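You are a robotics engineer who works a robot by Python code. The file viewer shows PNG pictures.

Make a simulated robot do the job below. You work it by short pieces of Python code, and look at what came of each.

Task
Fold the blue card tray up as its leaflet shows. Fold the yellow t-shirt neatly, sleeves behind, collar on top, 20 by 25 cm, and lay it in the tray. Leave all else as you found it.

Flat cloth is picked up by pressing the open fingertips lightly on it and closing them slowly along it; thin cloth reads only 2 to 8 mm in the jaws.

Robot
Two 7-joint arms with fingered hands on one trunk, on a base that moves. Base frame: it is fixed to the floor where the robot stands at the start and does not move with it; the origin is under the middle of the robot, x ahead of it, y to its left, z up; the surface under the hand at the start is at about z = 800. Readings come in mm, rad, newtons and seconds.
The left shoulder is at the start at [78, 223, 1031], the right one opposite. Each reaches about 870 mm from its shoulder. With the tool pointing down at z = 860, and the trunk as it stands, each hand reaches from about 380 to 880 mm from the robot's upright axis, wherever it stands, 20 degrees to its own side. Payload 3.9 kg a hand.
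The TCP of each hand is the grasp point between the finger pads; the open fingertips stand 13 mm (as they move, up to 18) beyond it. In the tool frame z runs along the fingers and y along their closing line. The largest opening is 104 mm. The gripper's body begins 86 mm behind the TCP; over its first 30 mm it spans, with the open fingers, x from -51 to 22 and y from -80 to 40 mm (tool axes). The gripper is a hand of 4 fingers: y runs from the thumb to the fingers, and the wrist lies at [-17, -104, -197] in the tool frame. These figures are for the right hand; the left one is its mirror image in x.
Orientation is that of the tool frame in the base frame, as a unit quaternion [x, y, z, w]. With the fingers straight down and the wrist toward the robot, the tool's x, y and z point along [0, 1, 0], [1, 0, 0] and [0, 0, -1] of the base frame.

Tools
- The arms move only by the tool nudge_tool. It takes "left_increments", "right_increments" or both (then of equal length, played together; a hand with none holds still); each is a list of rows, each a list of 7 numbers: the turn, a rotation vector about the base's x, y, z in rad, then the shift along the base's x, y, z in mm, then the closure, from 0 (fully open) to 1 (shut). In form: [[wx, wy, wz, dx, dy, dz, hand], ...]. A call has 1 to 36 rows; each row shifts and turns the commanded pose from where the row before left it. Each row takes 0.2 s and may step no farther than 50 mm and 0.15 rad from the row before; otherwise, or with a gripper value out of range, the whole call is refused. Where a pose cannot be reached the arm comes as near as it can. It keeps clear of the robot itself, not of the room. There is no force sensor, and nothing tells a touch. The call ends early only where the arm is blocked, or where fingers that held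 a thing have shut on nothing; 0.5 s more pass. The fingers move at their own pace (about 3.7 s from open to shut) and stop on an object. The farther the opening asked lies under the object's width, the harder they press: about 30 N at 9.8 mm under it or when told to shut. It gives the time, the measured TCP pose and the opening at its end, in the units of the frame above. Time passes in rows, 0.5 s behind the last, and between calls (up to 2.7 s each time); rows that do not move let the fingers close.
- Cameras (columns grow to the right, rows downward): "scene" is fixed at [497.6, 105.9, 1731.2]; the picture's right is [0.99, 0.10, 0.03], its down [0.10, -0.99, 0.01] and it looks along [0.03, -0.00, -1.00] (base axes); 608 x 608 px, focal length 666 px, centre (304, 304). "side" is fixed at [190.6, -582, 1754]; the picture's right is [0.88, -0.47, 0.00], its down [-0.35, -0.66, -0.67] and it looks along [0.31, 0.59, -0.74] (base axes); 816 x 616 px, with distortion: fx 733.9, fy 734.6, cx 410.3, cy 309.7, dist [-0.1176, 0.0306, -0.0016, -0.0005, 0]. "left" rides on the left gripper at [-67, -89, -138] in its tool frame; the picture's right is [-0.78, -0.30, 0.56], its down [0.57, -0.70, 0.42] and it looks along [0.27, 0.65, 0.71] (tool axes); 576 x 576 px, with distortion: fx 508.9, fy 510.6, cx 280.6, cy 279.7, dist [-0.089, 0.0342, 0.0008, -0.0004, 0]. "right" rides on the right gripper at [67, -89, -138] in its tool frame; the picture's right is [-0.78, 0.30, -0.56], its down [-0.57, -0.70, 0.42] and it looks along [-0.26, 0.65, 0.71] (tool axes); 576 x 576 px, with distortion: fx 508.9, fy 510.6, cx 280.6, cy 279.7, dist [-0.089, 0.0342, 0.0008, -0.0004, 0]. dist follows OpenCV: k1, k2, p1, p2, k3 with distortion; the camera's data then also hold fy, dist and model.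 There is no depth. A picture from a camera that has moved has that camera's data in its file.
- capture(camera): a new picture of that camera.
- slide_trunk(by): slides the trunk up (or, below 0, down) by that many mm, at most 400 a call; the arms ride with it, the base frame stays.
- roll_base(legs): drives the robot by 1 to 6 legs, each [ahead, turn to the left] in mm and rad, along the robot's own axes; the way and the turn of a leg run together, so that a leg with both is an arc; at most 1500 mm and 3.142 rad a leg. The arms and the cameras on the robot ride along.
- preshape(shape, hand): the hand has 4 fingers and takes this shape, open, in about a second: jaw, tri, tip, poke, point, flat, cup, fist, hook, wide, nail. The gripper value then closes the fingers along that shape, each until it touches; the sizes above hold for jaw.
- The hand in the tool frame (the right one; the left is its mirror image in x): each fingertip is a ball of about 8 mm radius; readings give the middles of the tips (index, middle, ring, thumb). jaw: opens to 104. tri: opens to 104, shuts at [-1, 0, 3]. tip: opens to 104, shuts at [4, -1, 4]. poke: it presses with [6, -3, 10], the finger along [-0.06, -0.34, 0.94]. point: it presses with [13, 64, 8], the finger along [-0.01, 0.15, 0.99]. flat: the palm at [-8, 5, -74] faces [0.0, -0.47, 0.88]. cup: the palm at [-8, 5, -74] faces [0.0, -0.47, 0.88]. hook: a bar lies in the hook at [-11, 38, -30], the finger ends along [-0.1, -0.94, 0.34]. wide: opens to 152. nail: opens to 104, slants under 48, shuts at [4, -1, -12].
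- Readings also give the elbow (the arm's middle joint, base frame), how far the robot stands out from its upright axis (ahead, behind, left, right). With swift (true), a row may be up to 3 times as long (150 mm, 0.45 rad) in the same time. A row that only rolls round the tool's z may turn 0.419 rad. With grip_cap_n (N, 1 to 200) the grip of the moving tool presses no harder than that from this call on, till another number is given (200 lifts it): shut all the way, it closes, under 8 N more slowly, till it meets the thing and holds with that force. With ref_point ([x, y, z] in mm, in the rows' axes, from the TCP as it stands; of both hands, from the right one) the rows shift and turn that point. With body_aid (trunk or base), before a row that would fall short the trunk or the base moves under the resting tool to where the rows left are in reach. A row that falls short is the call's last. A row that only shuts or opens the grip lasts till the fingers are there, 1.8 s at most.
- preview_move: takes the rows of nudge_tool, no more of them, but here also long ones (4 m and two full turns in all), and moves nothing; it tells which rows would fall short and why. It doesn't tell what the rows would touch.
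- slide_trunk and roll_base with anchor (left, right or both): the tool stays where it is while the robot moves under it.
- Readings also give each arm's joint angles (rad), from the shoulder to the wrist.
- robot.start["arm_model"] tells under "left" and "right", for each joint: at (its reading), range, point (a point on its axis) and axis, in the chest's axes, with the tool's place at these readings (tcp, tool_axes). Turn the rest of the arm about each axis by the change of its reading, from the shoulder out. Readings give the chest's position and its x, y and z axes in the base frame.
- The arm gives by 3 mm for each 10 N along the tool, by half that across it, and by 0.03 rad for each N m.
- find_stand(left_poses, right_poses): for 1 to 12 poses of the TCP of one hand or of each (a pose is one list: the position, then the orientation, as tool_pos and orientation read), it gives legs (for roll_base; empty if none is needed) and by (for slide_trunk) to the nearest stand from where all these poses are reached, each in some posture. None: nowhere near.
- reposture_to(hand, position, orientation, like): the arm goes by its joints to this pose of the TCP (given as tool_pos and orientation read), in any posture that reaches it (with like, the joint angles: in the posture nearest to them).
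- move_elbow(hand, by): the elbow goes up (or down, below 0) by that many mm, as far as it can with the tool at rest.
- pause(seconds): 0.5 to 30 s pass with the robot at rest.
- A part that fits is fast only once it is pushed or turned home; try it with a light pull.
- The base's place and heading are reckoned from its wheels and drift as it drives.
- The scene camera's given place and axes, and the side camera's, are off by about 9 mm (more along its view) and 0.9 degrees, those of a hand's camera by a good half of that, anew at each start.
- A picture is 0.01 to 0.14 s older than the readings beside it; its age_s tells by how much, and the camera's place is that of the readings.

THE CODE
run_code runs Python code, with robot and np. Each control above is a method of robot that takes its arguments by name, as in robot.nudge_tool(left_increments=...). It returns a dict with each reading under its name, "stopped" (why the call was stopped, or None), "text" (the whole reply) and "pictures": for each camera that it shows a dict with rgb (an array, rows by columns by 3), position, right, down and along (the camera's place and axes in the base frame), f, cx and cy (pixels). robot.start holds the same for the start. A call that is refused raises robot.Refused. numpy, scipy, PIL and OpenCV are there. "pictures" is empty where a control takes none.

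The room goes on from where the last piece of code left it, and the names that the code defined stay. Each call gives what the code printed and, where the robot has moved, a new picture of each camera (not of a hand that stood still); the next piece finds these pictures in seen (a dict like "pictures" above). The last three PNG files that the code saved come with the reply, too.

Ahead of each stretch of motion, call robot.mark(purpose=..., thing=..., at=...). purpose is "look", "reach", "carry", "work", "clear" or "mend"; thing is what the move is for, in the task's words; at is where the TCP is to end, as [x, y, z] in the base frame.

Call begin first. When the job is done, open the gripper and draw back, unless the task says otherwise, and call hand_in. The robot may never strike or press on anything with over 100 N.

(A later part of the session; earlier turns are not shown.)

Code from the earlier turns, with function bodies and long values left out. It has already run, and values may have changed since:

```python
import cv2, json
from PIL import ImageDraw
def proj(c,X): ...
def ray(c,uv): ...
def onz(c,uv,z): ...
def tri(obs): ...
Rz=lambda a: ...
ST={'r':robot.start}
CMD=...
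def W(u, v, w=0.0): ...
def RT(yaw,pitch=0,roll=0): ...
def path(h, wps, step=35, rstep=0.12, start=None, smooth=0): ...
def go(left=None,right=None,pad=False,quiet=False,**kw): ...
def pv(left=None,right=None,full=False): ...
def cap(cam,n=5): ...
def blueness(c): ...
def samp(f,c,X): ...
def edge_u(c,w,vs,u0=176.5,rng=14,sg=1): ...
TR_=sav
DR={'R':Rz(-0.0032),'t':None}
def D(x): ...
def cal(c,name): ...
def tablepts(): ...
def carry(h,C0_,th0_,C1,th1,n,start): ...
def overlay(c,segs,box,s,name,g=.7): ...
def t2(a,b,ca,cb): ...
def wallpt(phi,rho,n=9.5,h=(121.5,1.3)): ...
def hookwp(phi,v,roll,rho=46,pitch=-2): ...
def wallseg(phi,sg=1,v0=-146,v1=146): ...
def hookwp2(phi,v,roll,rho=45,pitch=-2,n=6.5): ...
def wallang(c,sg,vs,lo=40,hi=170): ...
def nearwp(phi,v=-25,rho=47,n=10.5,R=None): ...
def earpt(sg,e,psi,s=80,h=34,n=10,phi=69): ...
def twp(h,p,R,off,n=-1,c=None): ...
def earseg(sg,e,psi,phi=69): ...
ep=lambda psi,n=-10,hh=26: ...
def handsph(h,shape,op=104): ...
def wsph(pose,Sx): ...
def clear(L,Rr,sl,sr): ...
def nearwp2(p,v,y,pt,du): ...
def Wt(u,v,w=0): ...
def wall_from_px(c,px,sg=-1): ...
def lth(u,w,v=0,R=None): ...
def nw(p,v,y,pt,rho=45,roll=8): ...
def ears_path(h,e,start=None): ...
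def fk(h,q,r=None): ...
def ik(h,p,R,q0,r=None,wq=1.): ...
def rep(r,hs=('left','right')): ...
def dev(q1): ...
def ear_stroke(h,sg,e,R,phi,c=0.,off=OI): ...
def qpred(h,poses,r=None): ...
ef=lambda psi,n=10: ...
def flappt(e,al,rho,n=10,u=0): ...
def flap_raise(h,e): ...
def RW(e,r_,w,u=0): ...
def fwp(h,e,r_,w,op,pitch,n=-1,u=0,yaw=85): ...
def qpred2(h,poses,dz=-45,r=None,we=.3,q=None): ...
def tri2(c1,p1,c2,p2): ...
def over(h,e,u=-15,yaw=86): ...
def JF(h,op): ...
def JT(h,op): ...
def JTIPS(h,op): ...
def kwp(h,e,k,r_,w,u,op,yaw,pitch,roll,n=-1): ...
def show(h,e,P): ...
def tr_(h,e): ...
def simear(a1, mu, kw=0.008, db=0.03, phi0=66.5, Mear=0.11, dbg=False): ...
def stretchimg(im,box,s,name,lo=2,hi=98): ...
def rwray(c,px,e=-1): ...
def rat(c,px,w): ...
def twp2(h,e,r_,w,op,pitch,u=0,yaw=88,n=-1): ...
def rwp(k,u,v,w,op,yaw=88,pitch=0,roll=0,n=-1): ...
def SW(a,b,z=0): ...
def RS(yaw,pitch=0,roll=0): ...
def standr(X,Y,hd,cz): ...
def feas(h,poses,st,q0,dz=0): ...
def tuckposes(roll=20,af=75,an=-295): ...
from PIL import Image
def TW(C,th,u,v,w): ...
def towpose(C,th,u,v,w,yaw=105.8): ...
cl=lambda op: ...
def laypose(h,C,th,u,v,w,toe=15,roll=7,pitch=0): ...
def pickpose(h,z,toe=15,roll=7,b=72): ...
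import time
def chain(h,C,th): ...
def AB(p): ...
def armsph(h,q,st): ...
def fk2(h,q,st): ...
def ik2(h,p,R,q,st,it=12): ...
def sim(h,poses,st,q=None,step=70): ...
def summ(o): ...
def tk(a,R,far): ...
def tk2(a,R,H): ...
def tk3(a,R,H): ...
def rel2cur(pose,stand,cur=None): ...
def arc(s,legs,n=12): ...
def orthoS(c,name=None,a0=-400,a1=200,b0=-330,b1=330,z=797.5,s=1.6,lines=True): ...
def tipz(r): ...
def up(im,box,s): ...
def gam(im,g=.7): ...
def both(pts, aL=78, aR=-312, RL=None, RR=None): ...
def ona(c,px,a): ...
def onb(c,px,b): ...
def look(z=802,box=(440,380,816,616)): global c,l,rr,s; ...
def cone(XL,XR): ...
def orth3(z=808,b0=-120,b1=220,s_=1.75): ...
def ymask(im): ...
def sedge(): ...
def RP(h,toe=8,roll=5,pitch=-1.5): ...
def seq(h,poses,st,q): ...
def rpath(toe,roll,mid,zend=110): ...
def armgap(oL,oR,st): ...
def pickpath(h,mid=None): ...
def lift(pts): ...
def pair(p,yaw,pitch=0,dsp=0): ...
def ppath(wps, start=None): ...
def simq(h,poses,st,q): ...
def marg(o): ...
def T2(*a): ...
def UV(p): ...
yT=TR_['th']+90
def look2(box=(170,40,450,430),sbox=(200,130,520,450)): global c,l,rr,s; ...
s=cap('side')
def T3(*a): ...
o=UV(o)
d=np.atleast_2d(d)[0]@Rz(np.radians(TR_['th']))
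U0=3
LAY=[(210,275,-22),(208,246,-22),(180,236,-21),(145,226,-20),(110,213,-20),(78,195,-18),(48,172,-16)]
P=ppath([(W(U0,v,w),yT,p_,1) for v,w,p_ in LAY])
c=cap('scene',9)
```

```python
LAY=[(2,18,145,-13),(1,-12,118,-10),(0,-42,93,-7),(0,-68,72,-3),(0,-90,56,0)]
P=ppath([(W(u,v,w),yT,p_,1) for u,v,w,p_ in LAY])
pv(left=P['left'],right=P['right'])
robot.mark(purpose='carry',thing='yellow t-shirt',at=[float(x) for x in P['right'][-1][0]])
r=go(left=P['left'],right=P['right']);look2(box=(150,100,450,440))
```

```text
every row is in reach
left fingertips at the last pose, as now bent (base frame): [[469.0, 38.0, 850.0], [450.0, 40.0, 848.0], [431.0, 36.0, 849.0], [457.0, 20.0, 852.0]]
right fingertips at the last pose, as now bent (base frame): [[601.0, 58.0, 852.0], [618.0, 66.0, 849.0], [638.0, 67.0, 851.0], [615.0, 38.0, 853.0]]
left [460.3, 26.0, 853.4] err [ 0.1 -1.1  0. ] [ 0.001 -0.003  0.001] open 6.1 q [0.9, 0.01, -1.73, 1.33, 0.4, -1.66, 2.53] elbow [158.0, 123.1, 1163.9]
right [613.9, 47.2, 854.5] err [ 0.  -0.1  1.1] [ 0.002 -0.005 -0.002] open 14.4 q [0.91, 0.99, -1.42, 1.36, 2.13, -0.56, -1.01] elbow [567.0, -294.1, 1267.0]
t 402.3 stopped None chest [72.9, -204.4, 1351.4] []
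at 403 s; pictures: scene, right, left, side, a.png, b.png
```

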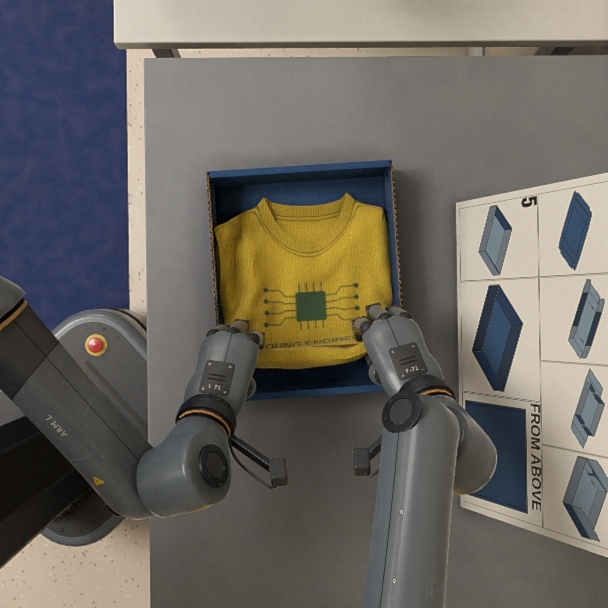

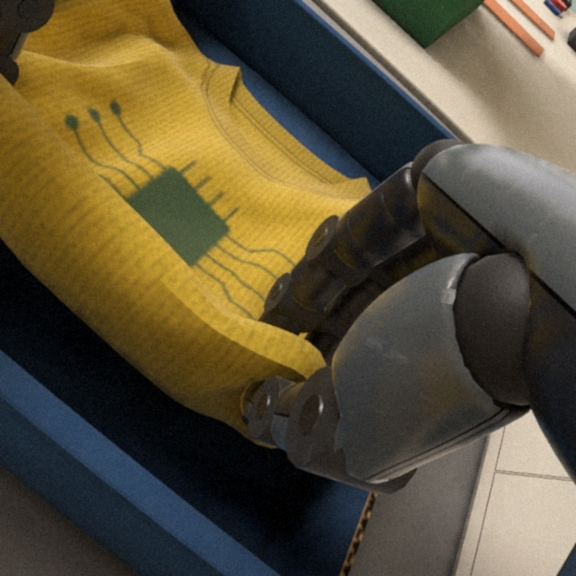

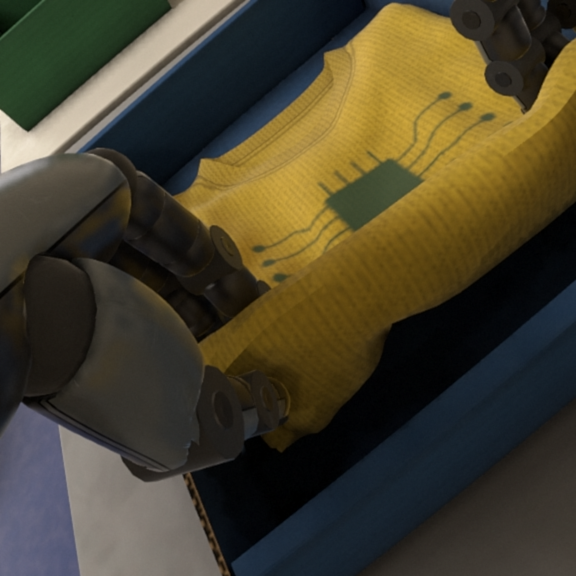

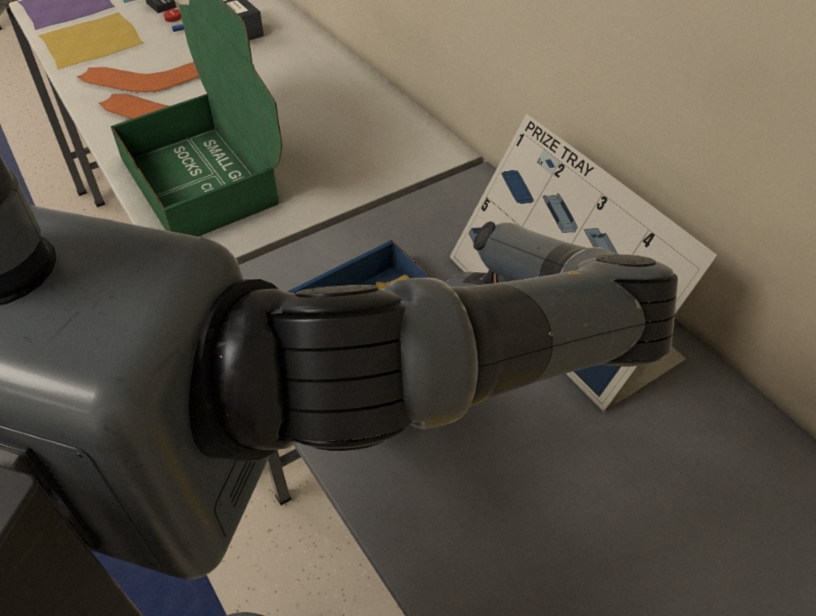

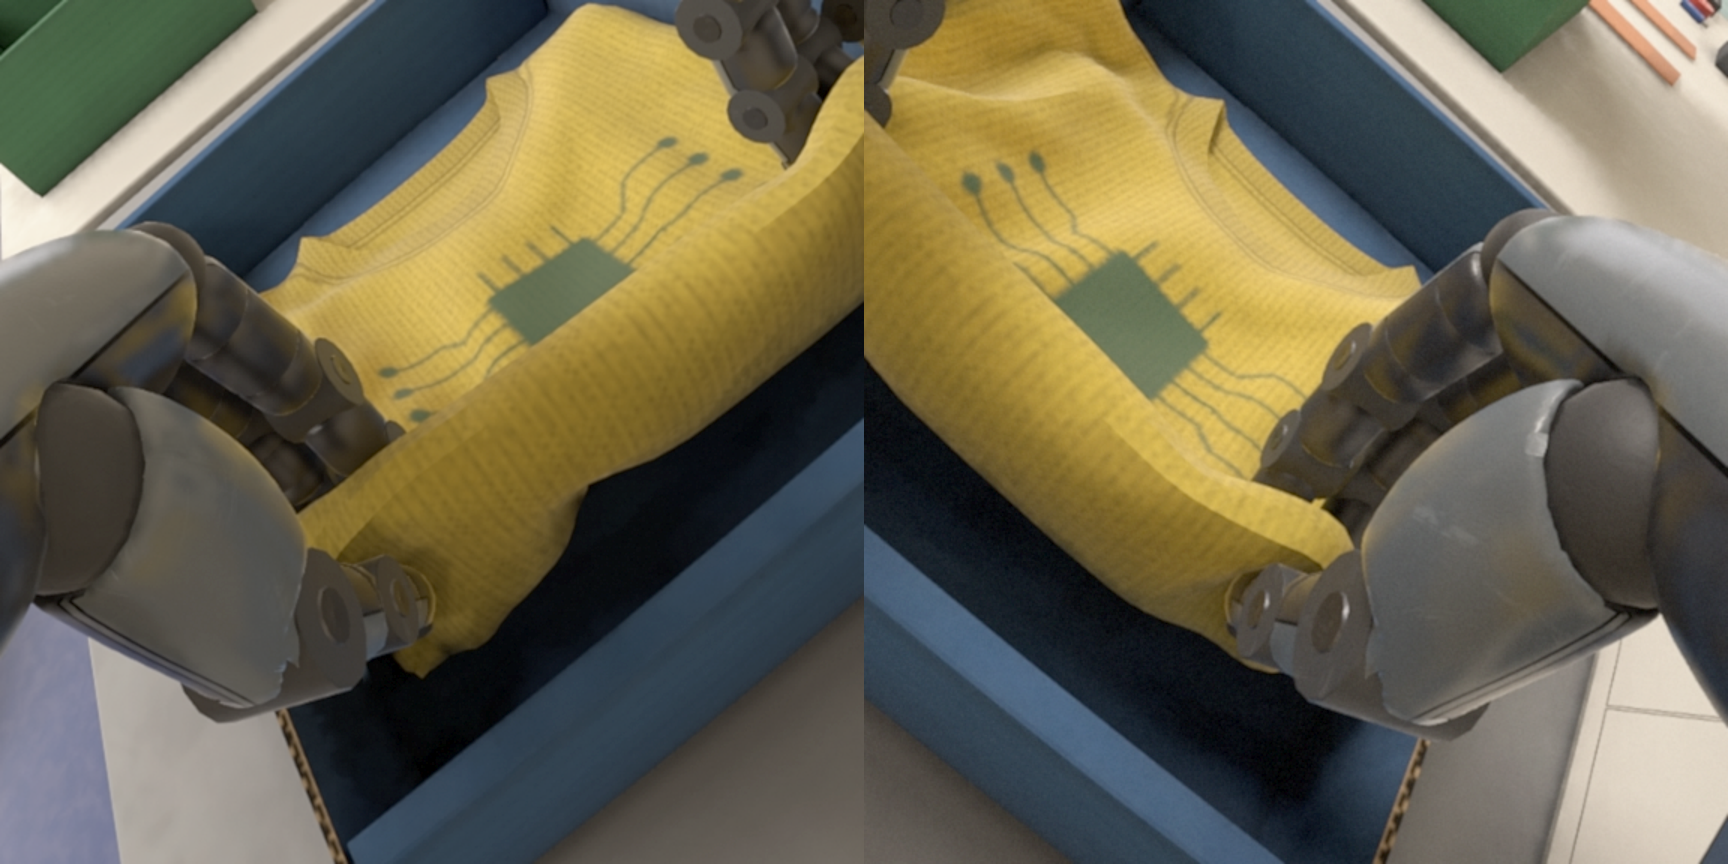

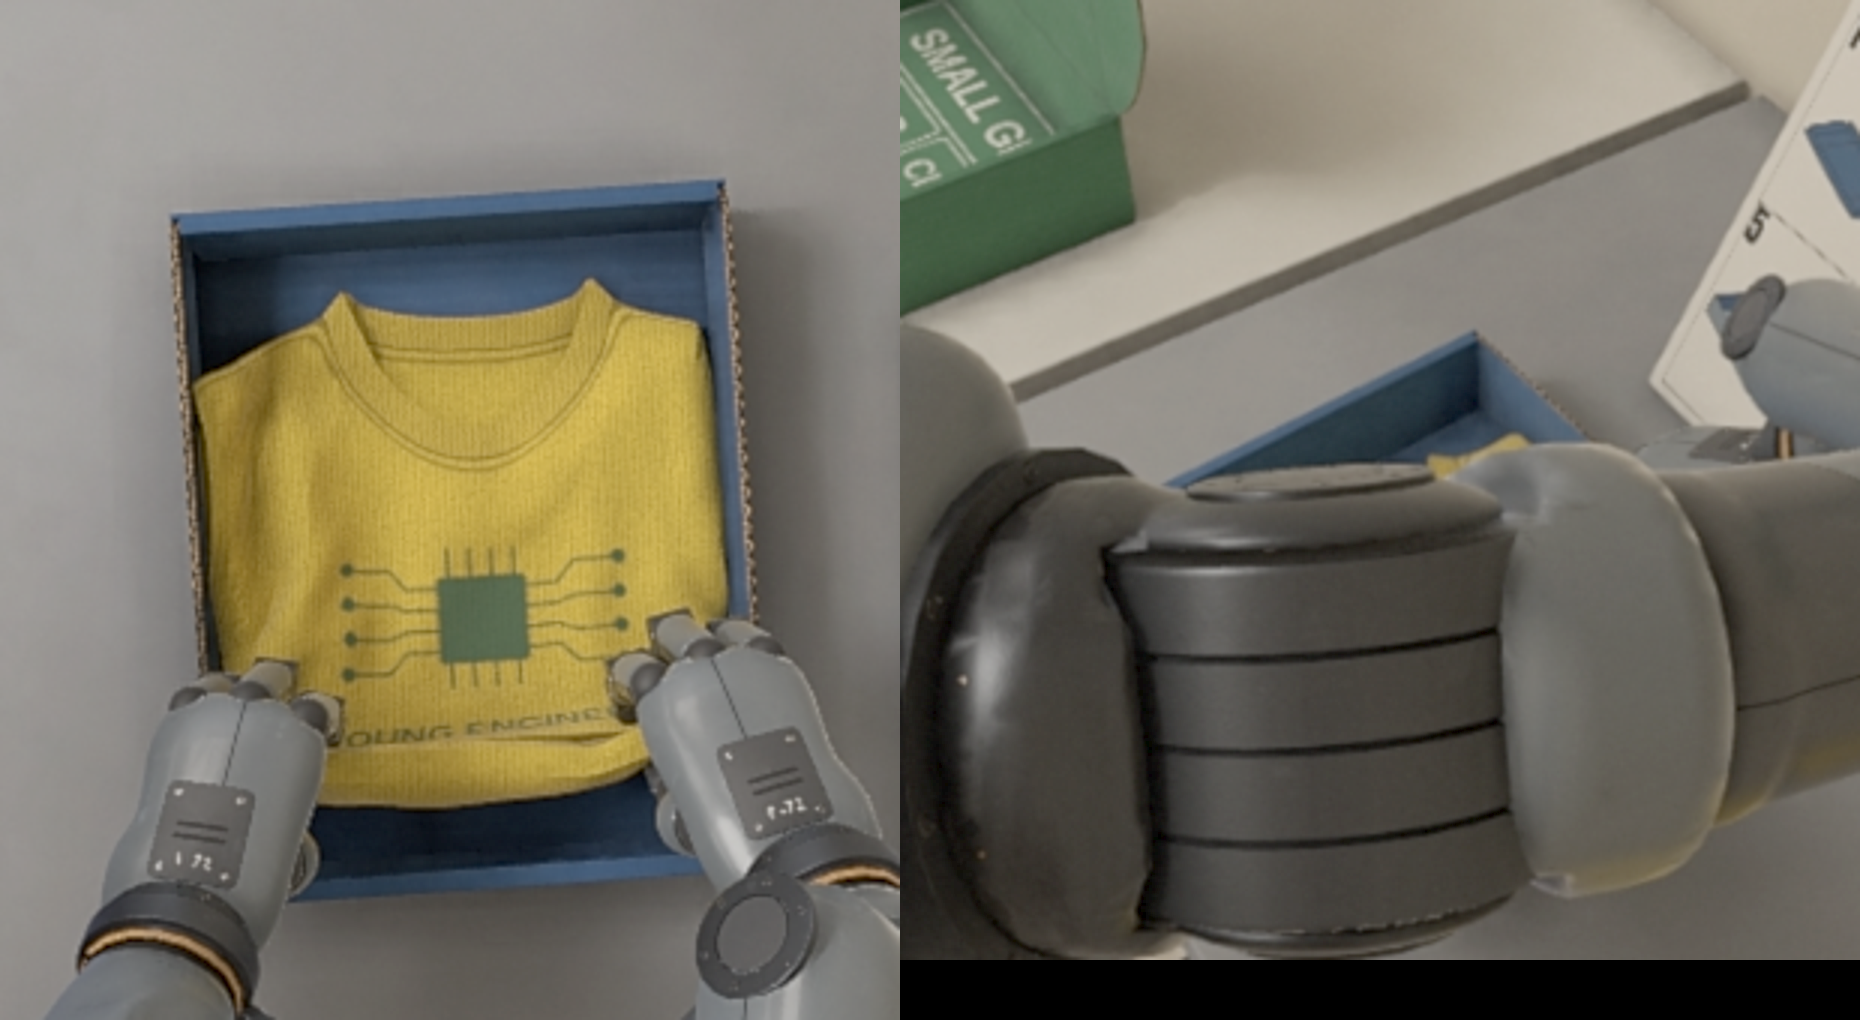

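```python
print(ST['r']['clock'],UV(CMD['left'][0]).round(),UV(CMD['right'][0]).round())
def orthoT(c,w=18,u0=-160,u1=160,v0=-190,v1=190,s=3,lines=True,step=50):
    us=np.arange(u0,u1,1/s);vs=np.arange(v1,v0,-1/s);U,V=np.meshgrid(us,vs)
    P=TR_['C']+np.stack([U,V,np.full_like(U,w)],-1)@Rz(np.radians(TR_['th'])).T
    uv=proj(c,P).astype(np.float32);d=P-c['position'];uv[(d@c['along'])/np.linalg.norm(d,axis=-1)<.72]=-100
    I=Image.fromarray(cv2.remap(c['rgb'],uv[...,0],uv[...,1],cv2.INTER_CUBIC));Dr=ImageDraw.Draw(I)
    if lines:
        for v in range(int(np.ceil(v0/step)*step),int(v1),step):
            Dr.text((2,(v1-v)*s-5),str(v),fill=(255,0,0))
            for u in range(int(np.ceil(u0/step)*step),int(u1),step): Dr.ellipse([(u-u0)*s-2,(v1-v)*s-2,(u-u0)*s+2,(v1-v)*s+2],fill=(255,0,0))
        for u in range(int(np.ceil(u0/step)*step),int(u1),step): Dr.text(((u-u0)*s-8,2),str(u),fill=(255,0,0))
    return np.array(I)
c=cap('scene',9);l=cap('left');rr=cap('right')
Image.fromarray(orthoT(c,s=3.2)).save('o.png')
for nm,pl,pr in(('collar tip L',(201,158),(239,66)),('collar tip R',(324,52),(366,178))):
    print(nm,T3((l,pl),(rr,pr)))
```

```text
402.3 [-78. -90.  56.] [ 77. -90.  56.]
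collar tip L ([-48.0, 119.0, 13.0], array([1.1, 1.1]))
collar tip R ([67.0, 127.0, 8.0], array([1.9, 1.9]))
at 403 s; pictures: o.png
```

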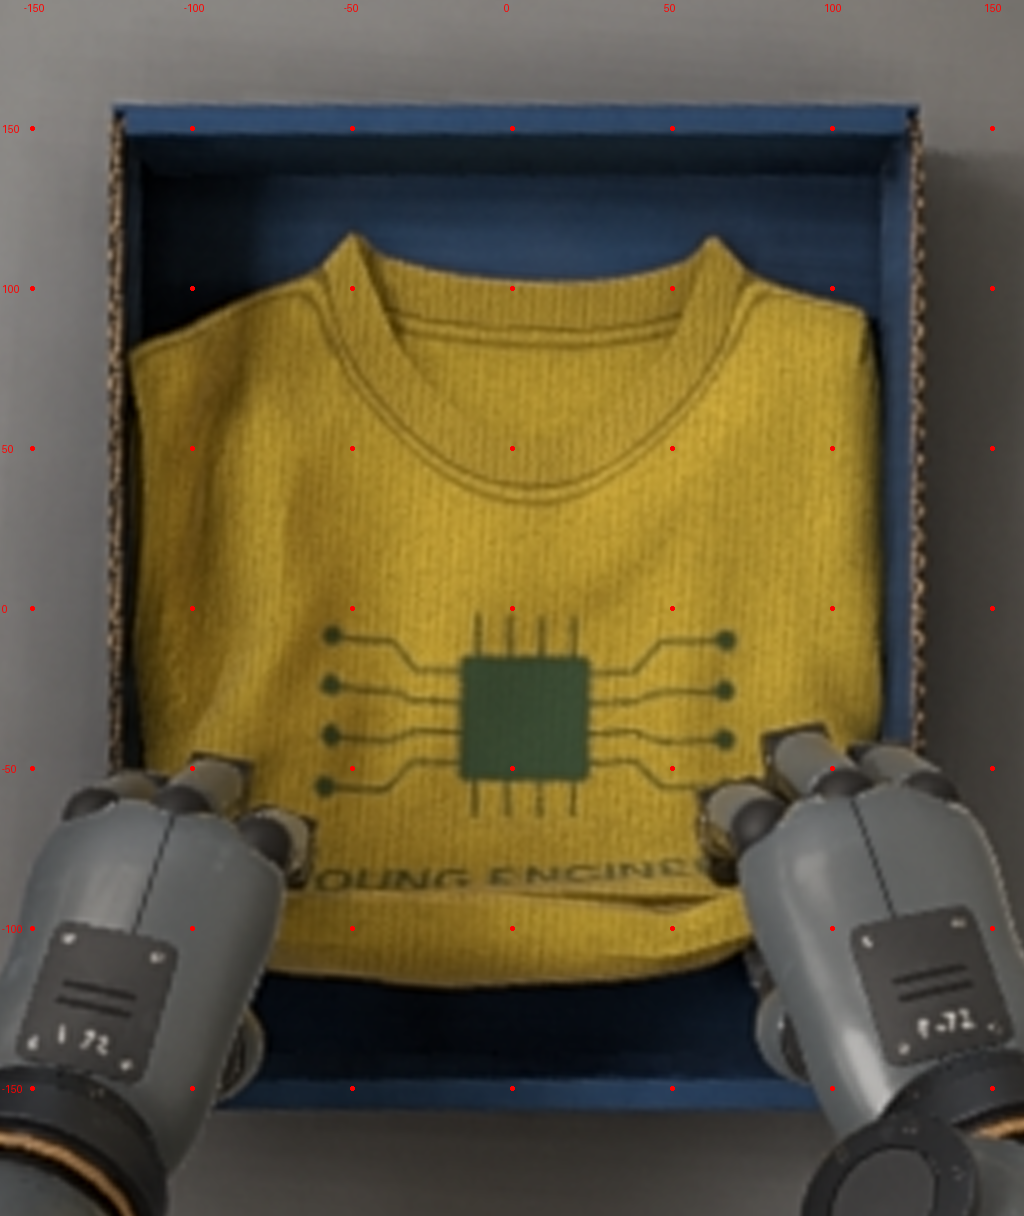

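```python
def setc(P,cs):
    for h in P:
        for p,c_ in zip(P[h],cs): p[2]=c_
    return P
P=ppath([(W(0,-88,47),yT,0,1),(W(0,-86,47),yT,0,5),(W(0,-88,66),yT,0,1),(W(0,-92,100),yT,0,1),(W(0,-80,135),yT,0,1)])
P=setc(P,[1.,cl(18),cl(23),cl(28),cl(33),cl(38),cl(42),cl(46),cl(48)])
pv(left=P['left'],right=P['right'])
robot.mark(purpose='clear',thing='yellow t-shirt',at=[float(x) for x in P['right'][-1][0]])
r=go(left=P['left'],right=P['right']);look2(box=(150,100,450,440))
Image.fromarray(orthoT(c,s=3.2)).save('o.png')
```

```text
every row is in reach
left fingertips at the last pose, as now bent (base frame): [[467.0, 47.0, 929.0], [449.0, 50.0, 927.0], [429.0, 46.0, 928.0], [455.0, 29.0, 931.0]]
right fingertips at the last pose, as now bent (base frame): [[599.0, 68.0, 931.0], [616.0, 76.0, 929.0], [636.0, 77.0, 930.0], [613.0, 48.0, 932.0]]
left [458.2, 36.2, 931.9] err [-0.7 -0.8 -0.5] [ 0.001 -0.001  0.001] open 45.5 q [0.98, 0.13, -1.61, 1.59, 0.44, -1.83, 2.49] elbow [156.0, 157.1, 1185.1]
right [611.6, 57.5, 933.1] err [-1.   0.3  0.7] [ 0.001 -0.003 -0.002] open 45.5 q [1.06, 1.14, -1.48, 1.59, 2.09, -0.56, -0.82] elbow [578.9, -310.0, 1319.1]
t 407.1 stopped None chest [73.5, -204.9, 1350.2] []
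at 407 s; pictures: scene, right, left, side, a.png, b.png, o.png
```

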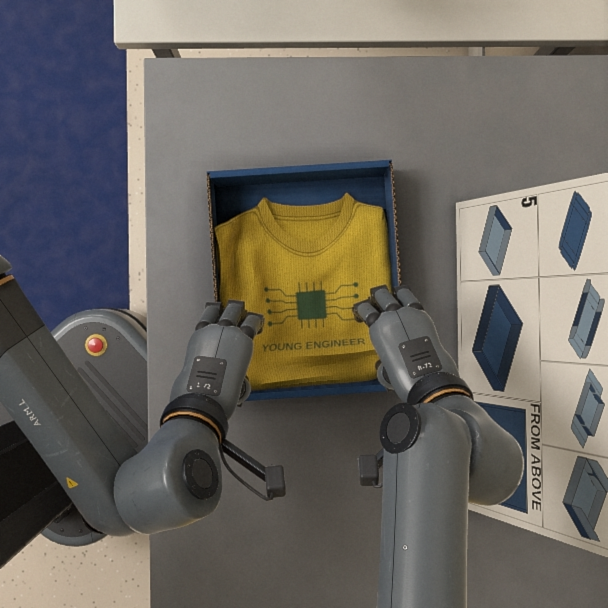

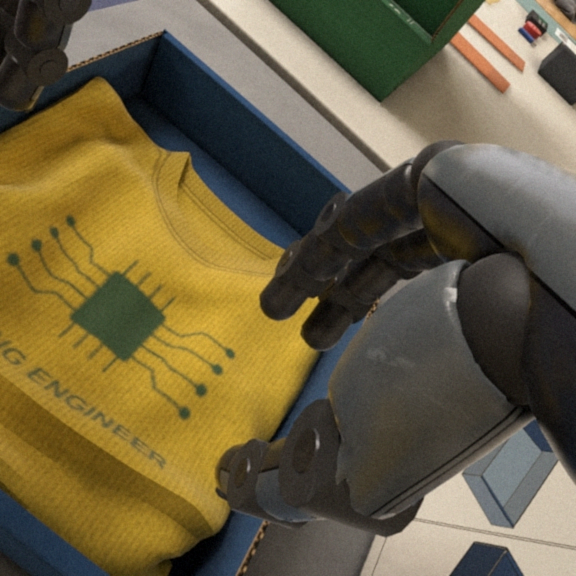

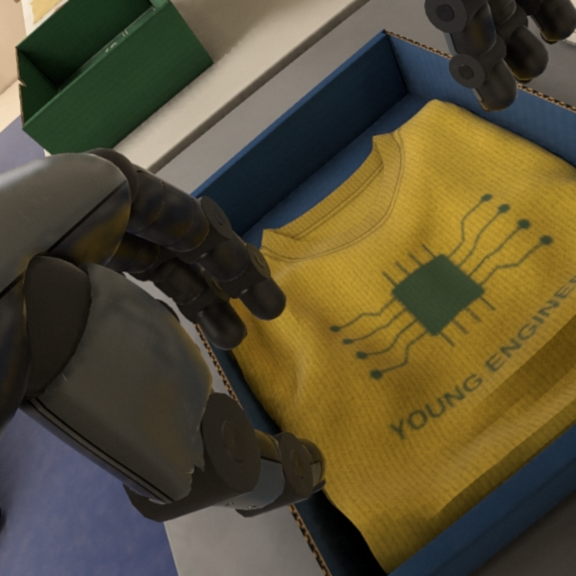

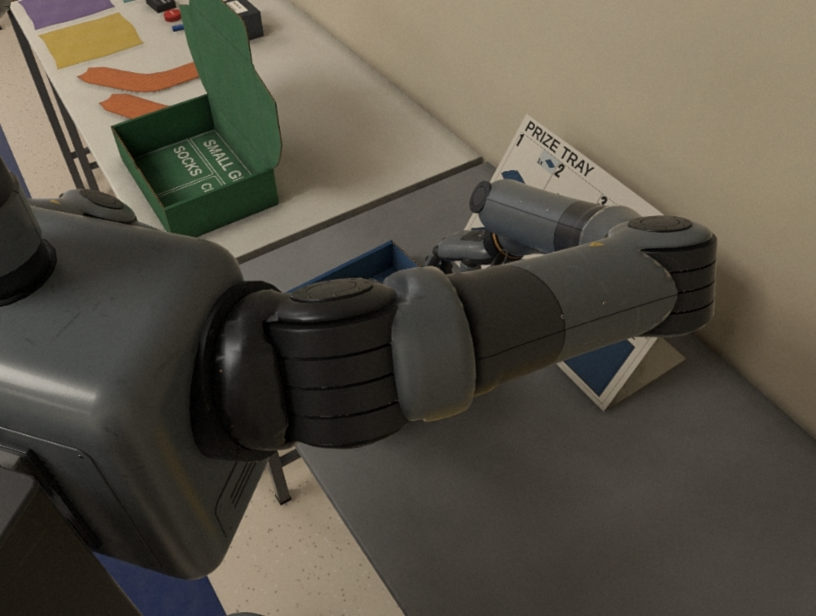

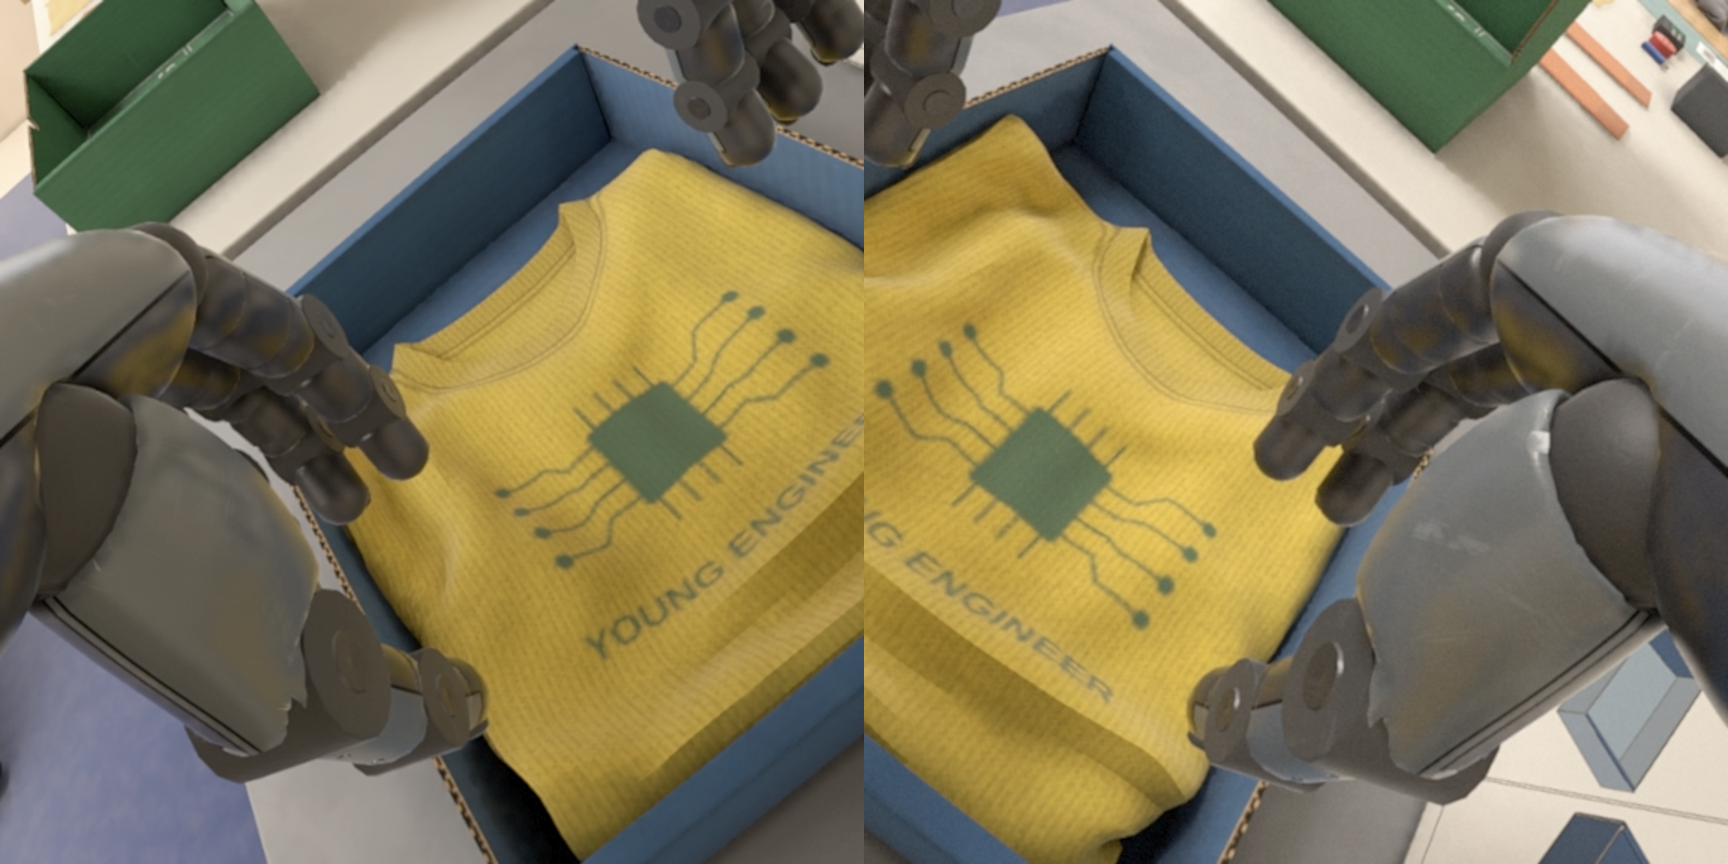

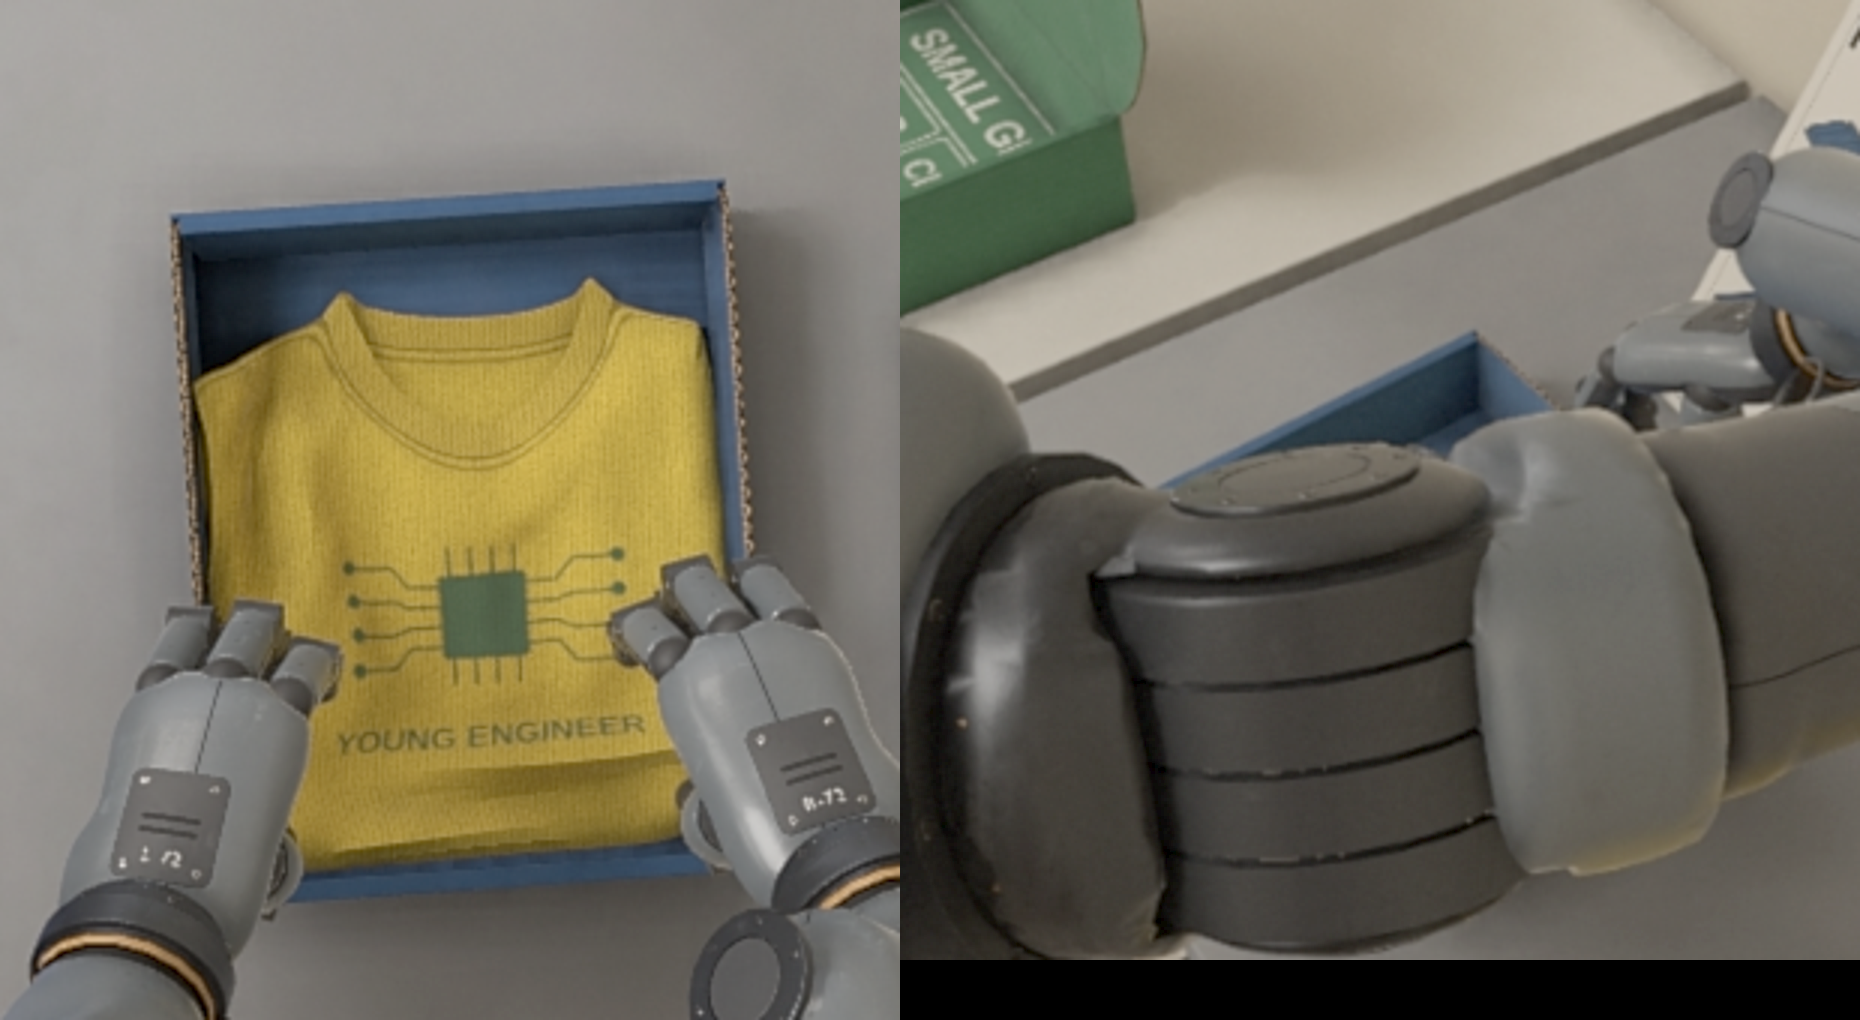

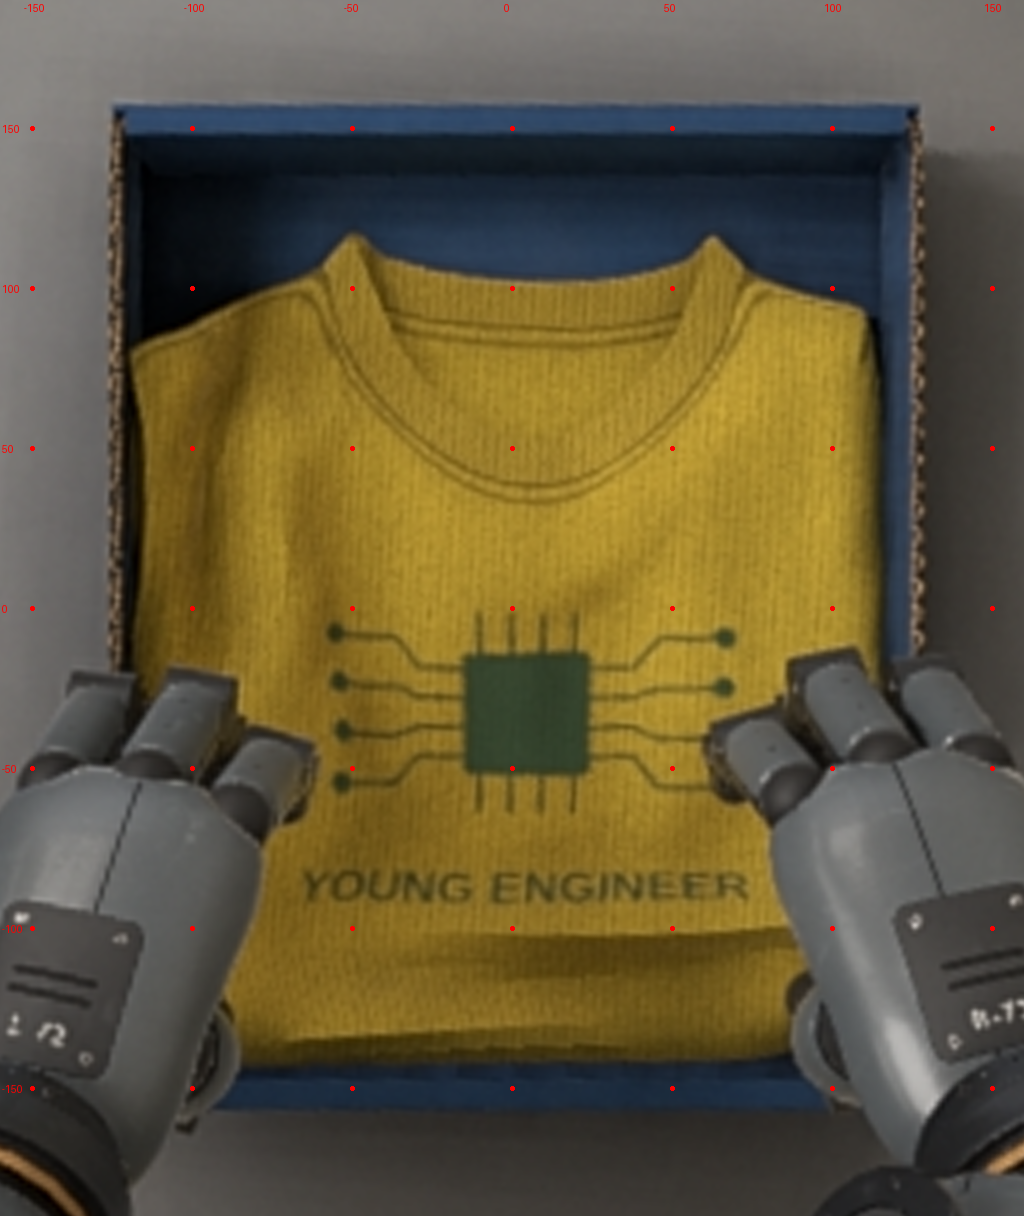

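```python
r=ST['r'];X0,Y0,H0=r['robot x, y, heading']
def RH(h,cfg,pitch=0):
    if cfg==1:
        s_=1 if h=='right' else -1
        return RT(90+s_*11,pitch,s_*6)
    return RT(90 if h=='right' else -90,pitch,0)
def page(h,cfg):
    u=72 if h=='right' else -76;R=RH(h,cfg)
    pts=[(u,20,110),(u,62,25),(u,0,150),(u,-135,215),(u,-250,150),(u,-295,20),(u*1.3,-290,20),(u*.4,-290,30),(u,-295,20),(u,-135,215),(u,0,150),(u,75,30),(u,75,130)]
    return [(W(*p),R) for p in pts]
def sim2(h,poses,st,q,step=60):
    p,R,_,_=fk2(h,q,st);out=[]
    for w in poses:
        for x in path(h,[(w[0],w[1],0)],step=step,rstep=.2,start=[p,R,0]): q,e=ik2(h,x[0],x[1],q,st);out.append(np.r_[q,e])
        p,R=w[0],w[1]
    return np.array(out)
t0=time.time()
for cfg,stands in((1,((X0,Y0,46,1350),(X0,Y0,30,1350),(X0,Y0,46,1250),(120,-330,55,1300),(140,-400,65,1300))),(2,((X0,Y0,46,1350),(X0,Y0,30,1350),(X0,Y0,30,1200),(X0,Y0,20,1200),(X0,Y0,20,1300),(100,-100,15,1200)))):
    for st_ in stands:
        st=standr(*st_);out=[]
        for h in('left','right'):
            pre_=[(W(-76,-40,140),RT(0,0,0))] if (cfg==2 and h=='left') else []
            o=sim2(h,pre_+page(h,cfg),st,np.array(r[h+'_joint angles']));out.append(h[0]+' '+marg(o)+' q4 %.1f-%.1f'%(o[:,3].min(),o[:,3].max()))
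        print(cfg,np.round(st_).tolist(),' | '.join(out))
print(time.time()-t0)
```

```text
1 [73.0, -205.0, 46.0, 1350.0] l err132 m0.03(j2,row14) q6max-1.32 q4 0.8-1.8 | r err 22 m0.03(j5,row31) q6max-0.45 q4 0.1-1.8
1 [73.0, -205.0, 30.0, 1350.0] l err 38 m0.04(j2,row21) q6max-1.34 q4 0.8-2.0 | r err 48 m0.43(j2,row35) q6max-0.57 q4 0.5-1.7
1 [73.0, -205.0, 46.0, 1250.0] l err 60 m0.03(j2,row16) q6max-1.41 q4 1.1-1.9 | r err  0 m0.34(j5,row17) q6max-0.51 q4 1.0-2.0
1 [120, -330, 55, 1300] l err  1 m0.05(j2,row19) q6max-1.22 q4 1.1-1.9 | r err144 m0.03(j5,row20) q6max-0.55 q4 0.1-1.5
1 [140, -400, 65, 1300] l err  0 m0.07(j2,row20) q6max-0.99 q4 1.0-1.8 | r err 19 m0.35(j4,row31) q6max-0.32 q4 0.4-2.1
2 [73.0, -205.0, 46.0, 1350.0] l err 27 m0.07(j3,row13) q6max 1.22 q4 0.3-1.9 | r err  0 m0.21(j3,row24) q6max-0.06 q4 0.9-2.0
2 [73.0, -205.0, 30.0, 1350.0] l err  0 m0.18(j3,row44) q6max 0.88 q4 0.8-2.1 | r err 27 m0.11(j5,row35) q6max-0.43 q4 0.2-1.8
2 [73.0, -205.0, 30.0, 1200.0] l err  0 m0.12(j4,row5) q6max-0.38 q4 1.5-2.4 | r err  0 m0.42(j4,row21) q6max-0.38 q4 1.0-2.1
2 [73.0, -205.0, 20.0, 1200.0] l err  0 m0.07(j4,row4) q6max-1.19 q4 1.7-2.4 | r err 18 m0.06(j4,row37) q6max-0.30 q4 0.1-1.9
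2 [73.0, -205.0, 20.0, 1300.0] l err  0 m0.07(j3,row43) q6max 0.81 q4 1.3-2.3 | r err225 m0.03(j3,row15) q6max-0.47 q4 0.1-1.6
2 [100, -100, 15, 1200] l err  0 m0.03(j2,row6) q6max-1.32 q4 1.7-2.5 | r err  0 m0.45(j4,row22) q6max-0.48 q4 1.3-2.1
0.9425039291381836
at 407 s; pictures: none, as the robot has not moved
```

```python
look2()
Image.fromarray(gam(orthoT(c,18,-200,200,-420,200,2))).save('c.png')
print(TR_,DR)
print(ST['r']['text'])
```

```text
{'C': array([525.32714585, 126.43841685, 797.4       ]), 'th': np.float64(7.463217916331937)} {'R': array([[ 0.99978673,  0.02065182,  0.        ],
       [-0.02065182,  0.99978673,  0.        ],
       [ 0.        ,  0.        ,  1.        ]]), 't': array([ 3.97101212, -5.18700535,  0.        ])}
clock: 407.1
left_tool_pos: [458.2, 36.2, 931.9]
left_orientation: [0.031, 0.998, 0.012, 0.053]
left_opening: 45.5
left_shape: jaw
left_fingertips: [[-9.9, 31.9, 3.1], [11.5, 32.2, 3.9], [32.4, 33.0, 0.1], [-0.3, -32.0, 2.8]]
left_joint angles: [0.977, 0.129, -1.607, 1.593, 0.442, -1.829, 2.491]
left_elbow: [156.0, 157.1, 1185.1]
right_tool_pos: [611.6, 57.5, 933.1]
right_orientation: [-0.16, 0.986, 0.005, -0.052]
right_opening: 45.5
right_shape: jaw
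right_fingertips: [[10.3, 32.1, 3.4], [-11.2, 31.4, 4.6], [-31.9, 31.9, 1.4], [-0.2, -32.2, 2.2]]
right_joint angles: [1.058, 1.141, -1.482, 1.588, 2.086, -0.565, -0.817]
right_elbow: [578.9, -310.0, 1319.1]
left joints allow a turn about the tool's z of: [4.363, -0.698]
right joints allow a turn about the tool's z of: [0.175, -2.443]
trunk travel left (down, up): [-803.0, 137.0]
robot x, y, heading: [72.6, -205.4, 0.803]
stands out: [640.0, 240.0, 290.0, 510.0]
chest position: [73.5, -204.9, 1350.2]
chest axes: [[0.695, 0.719, -0.0003], [-0.719, 0.695, 0.0003], [0.0004, 0.0, 1.0]]
at 407 s; pictures: a.png, b.png, c.png
```

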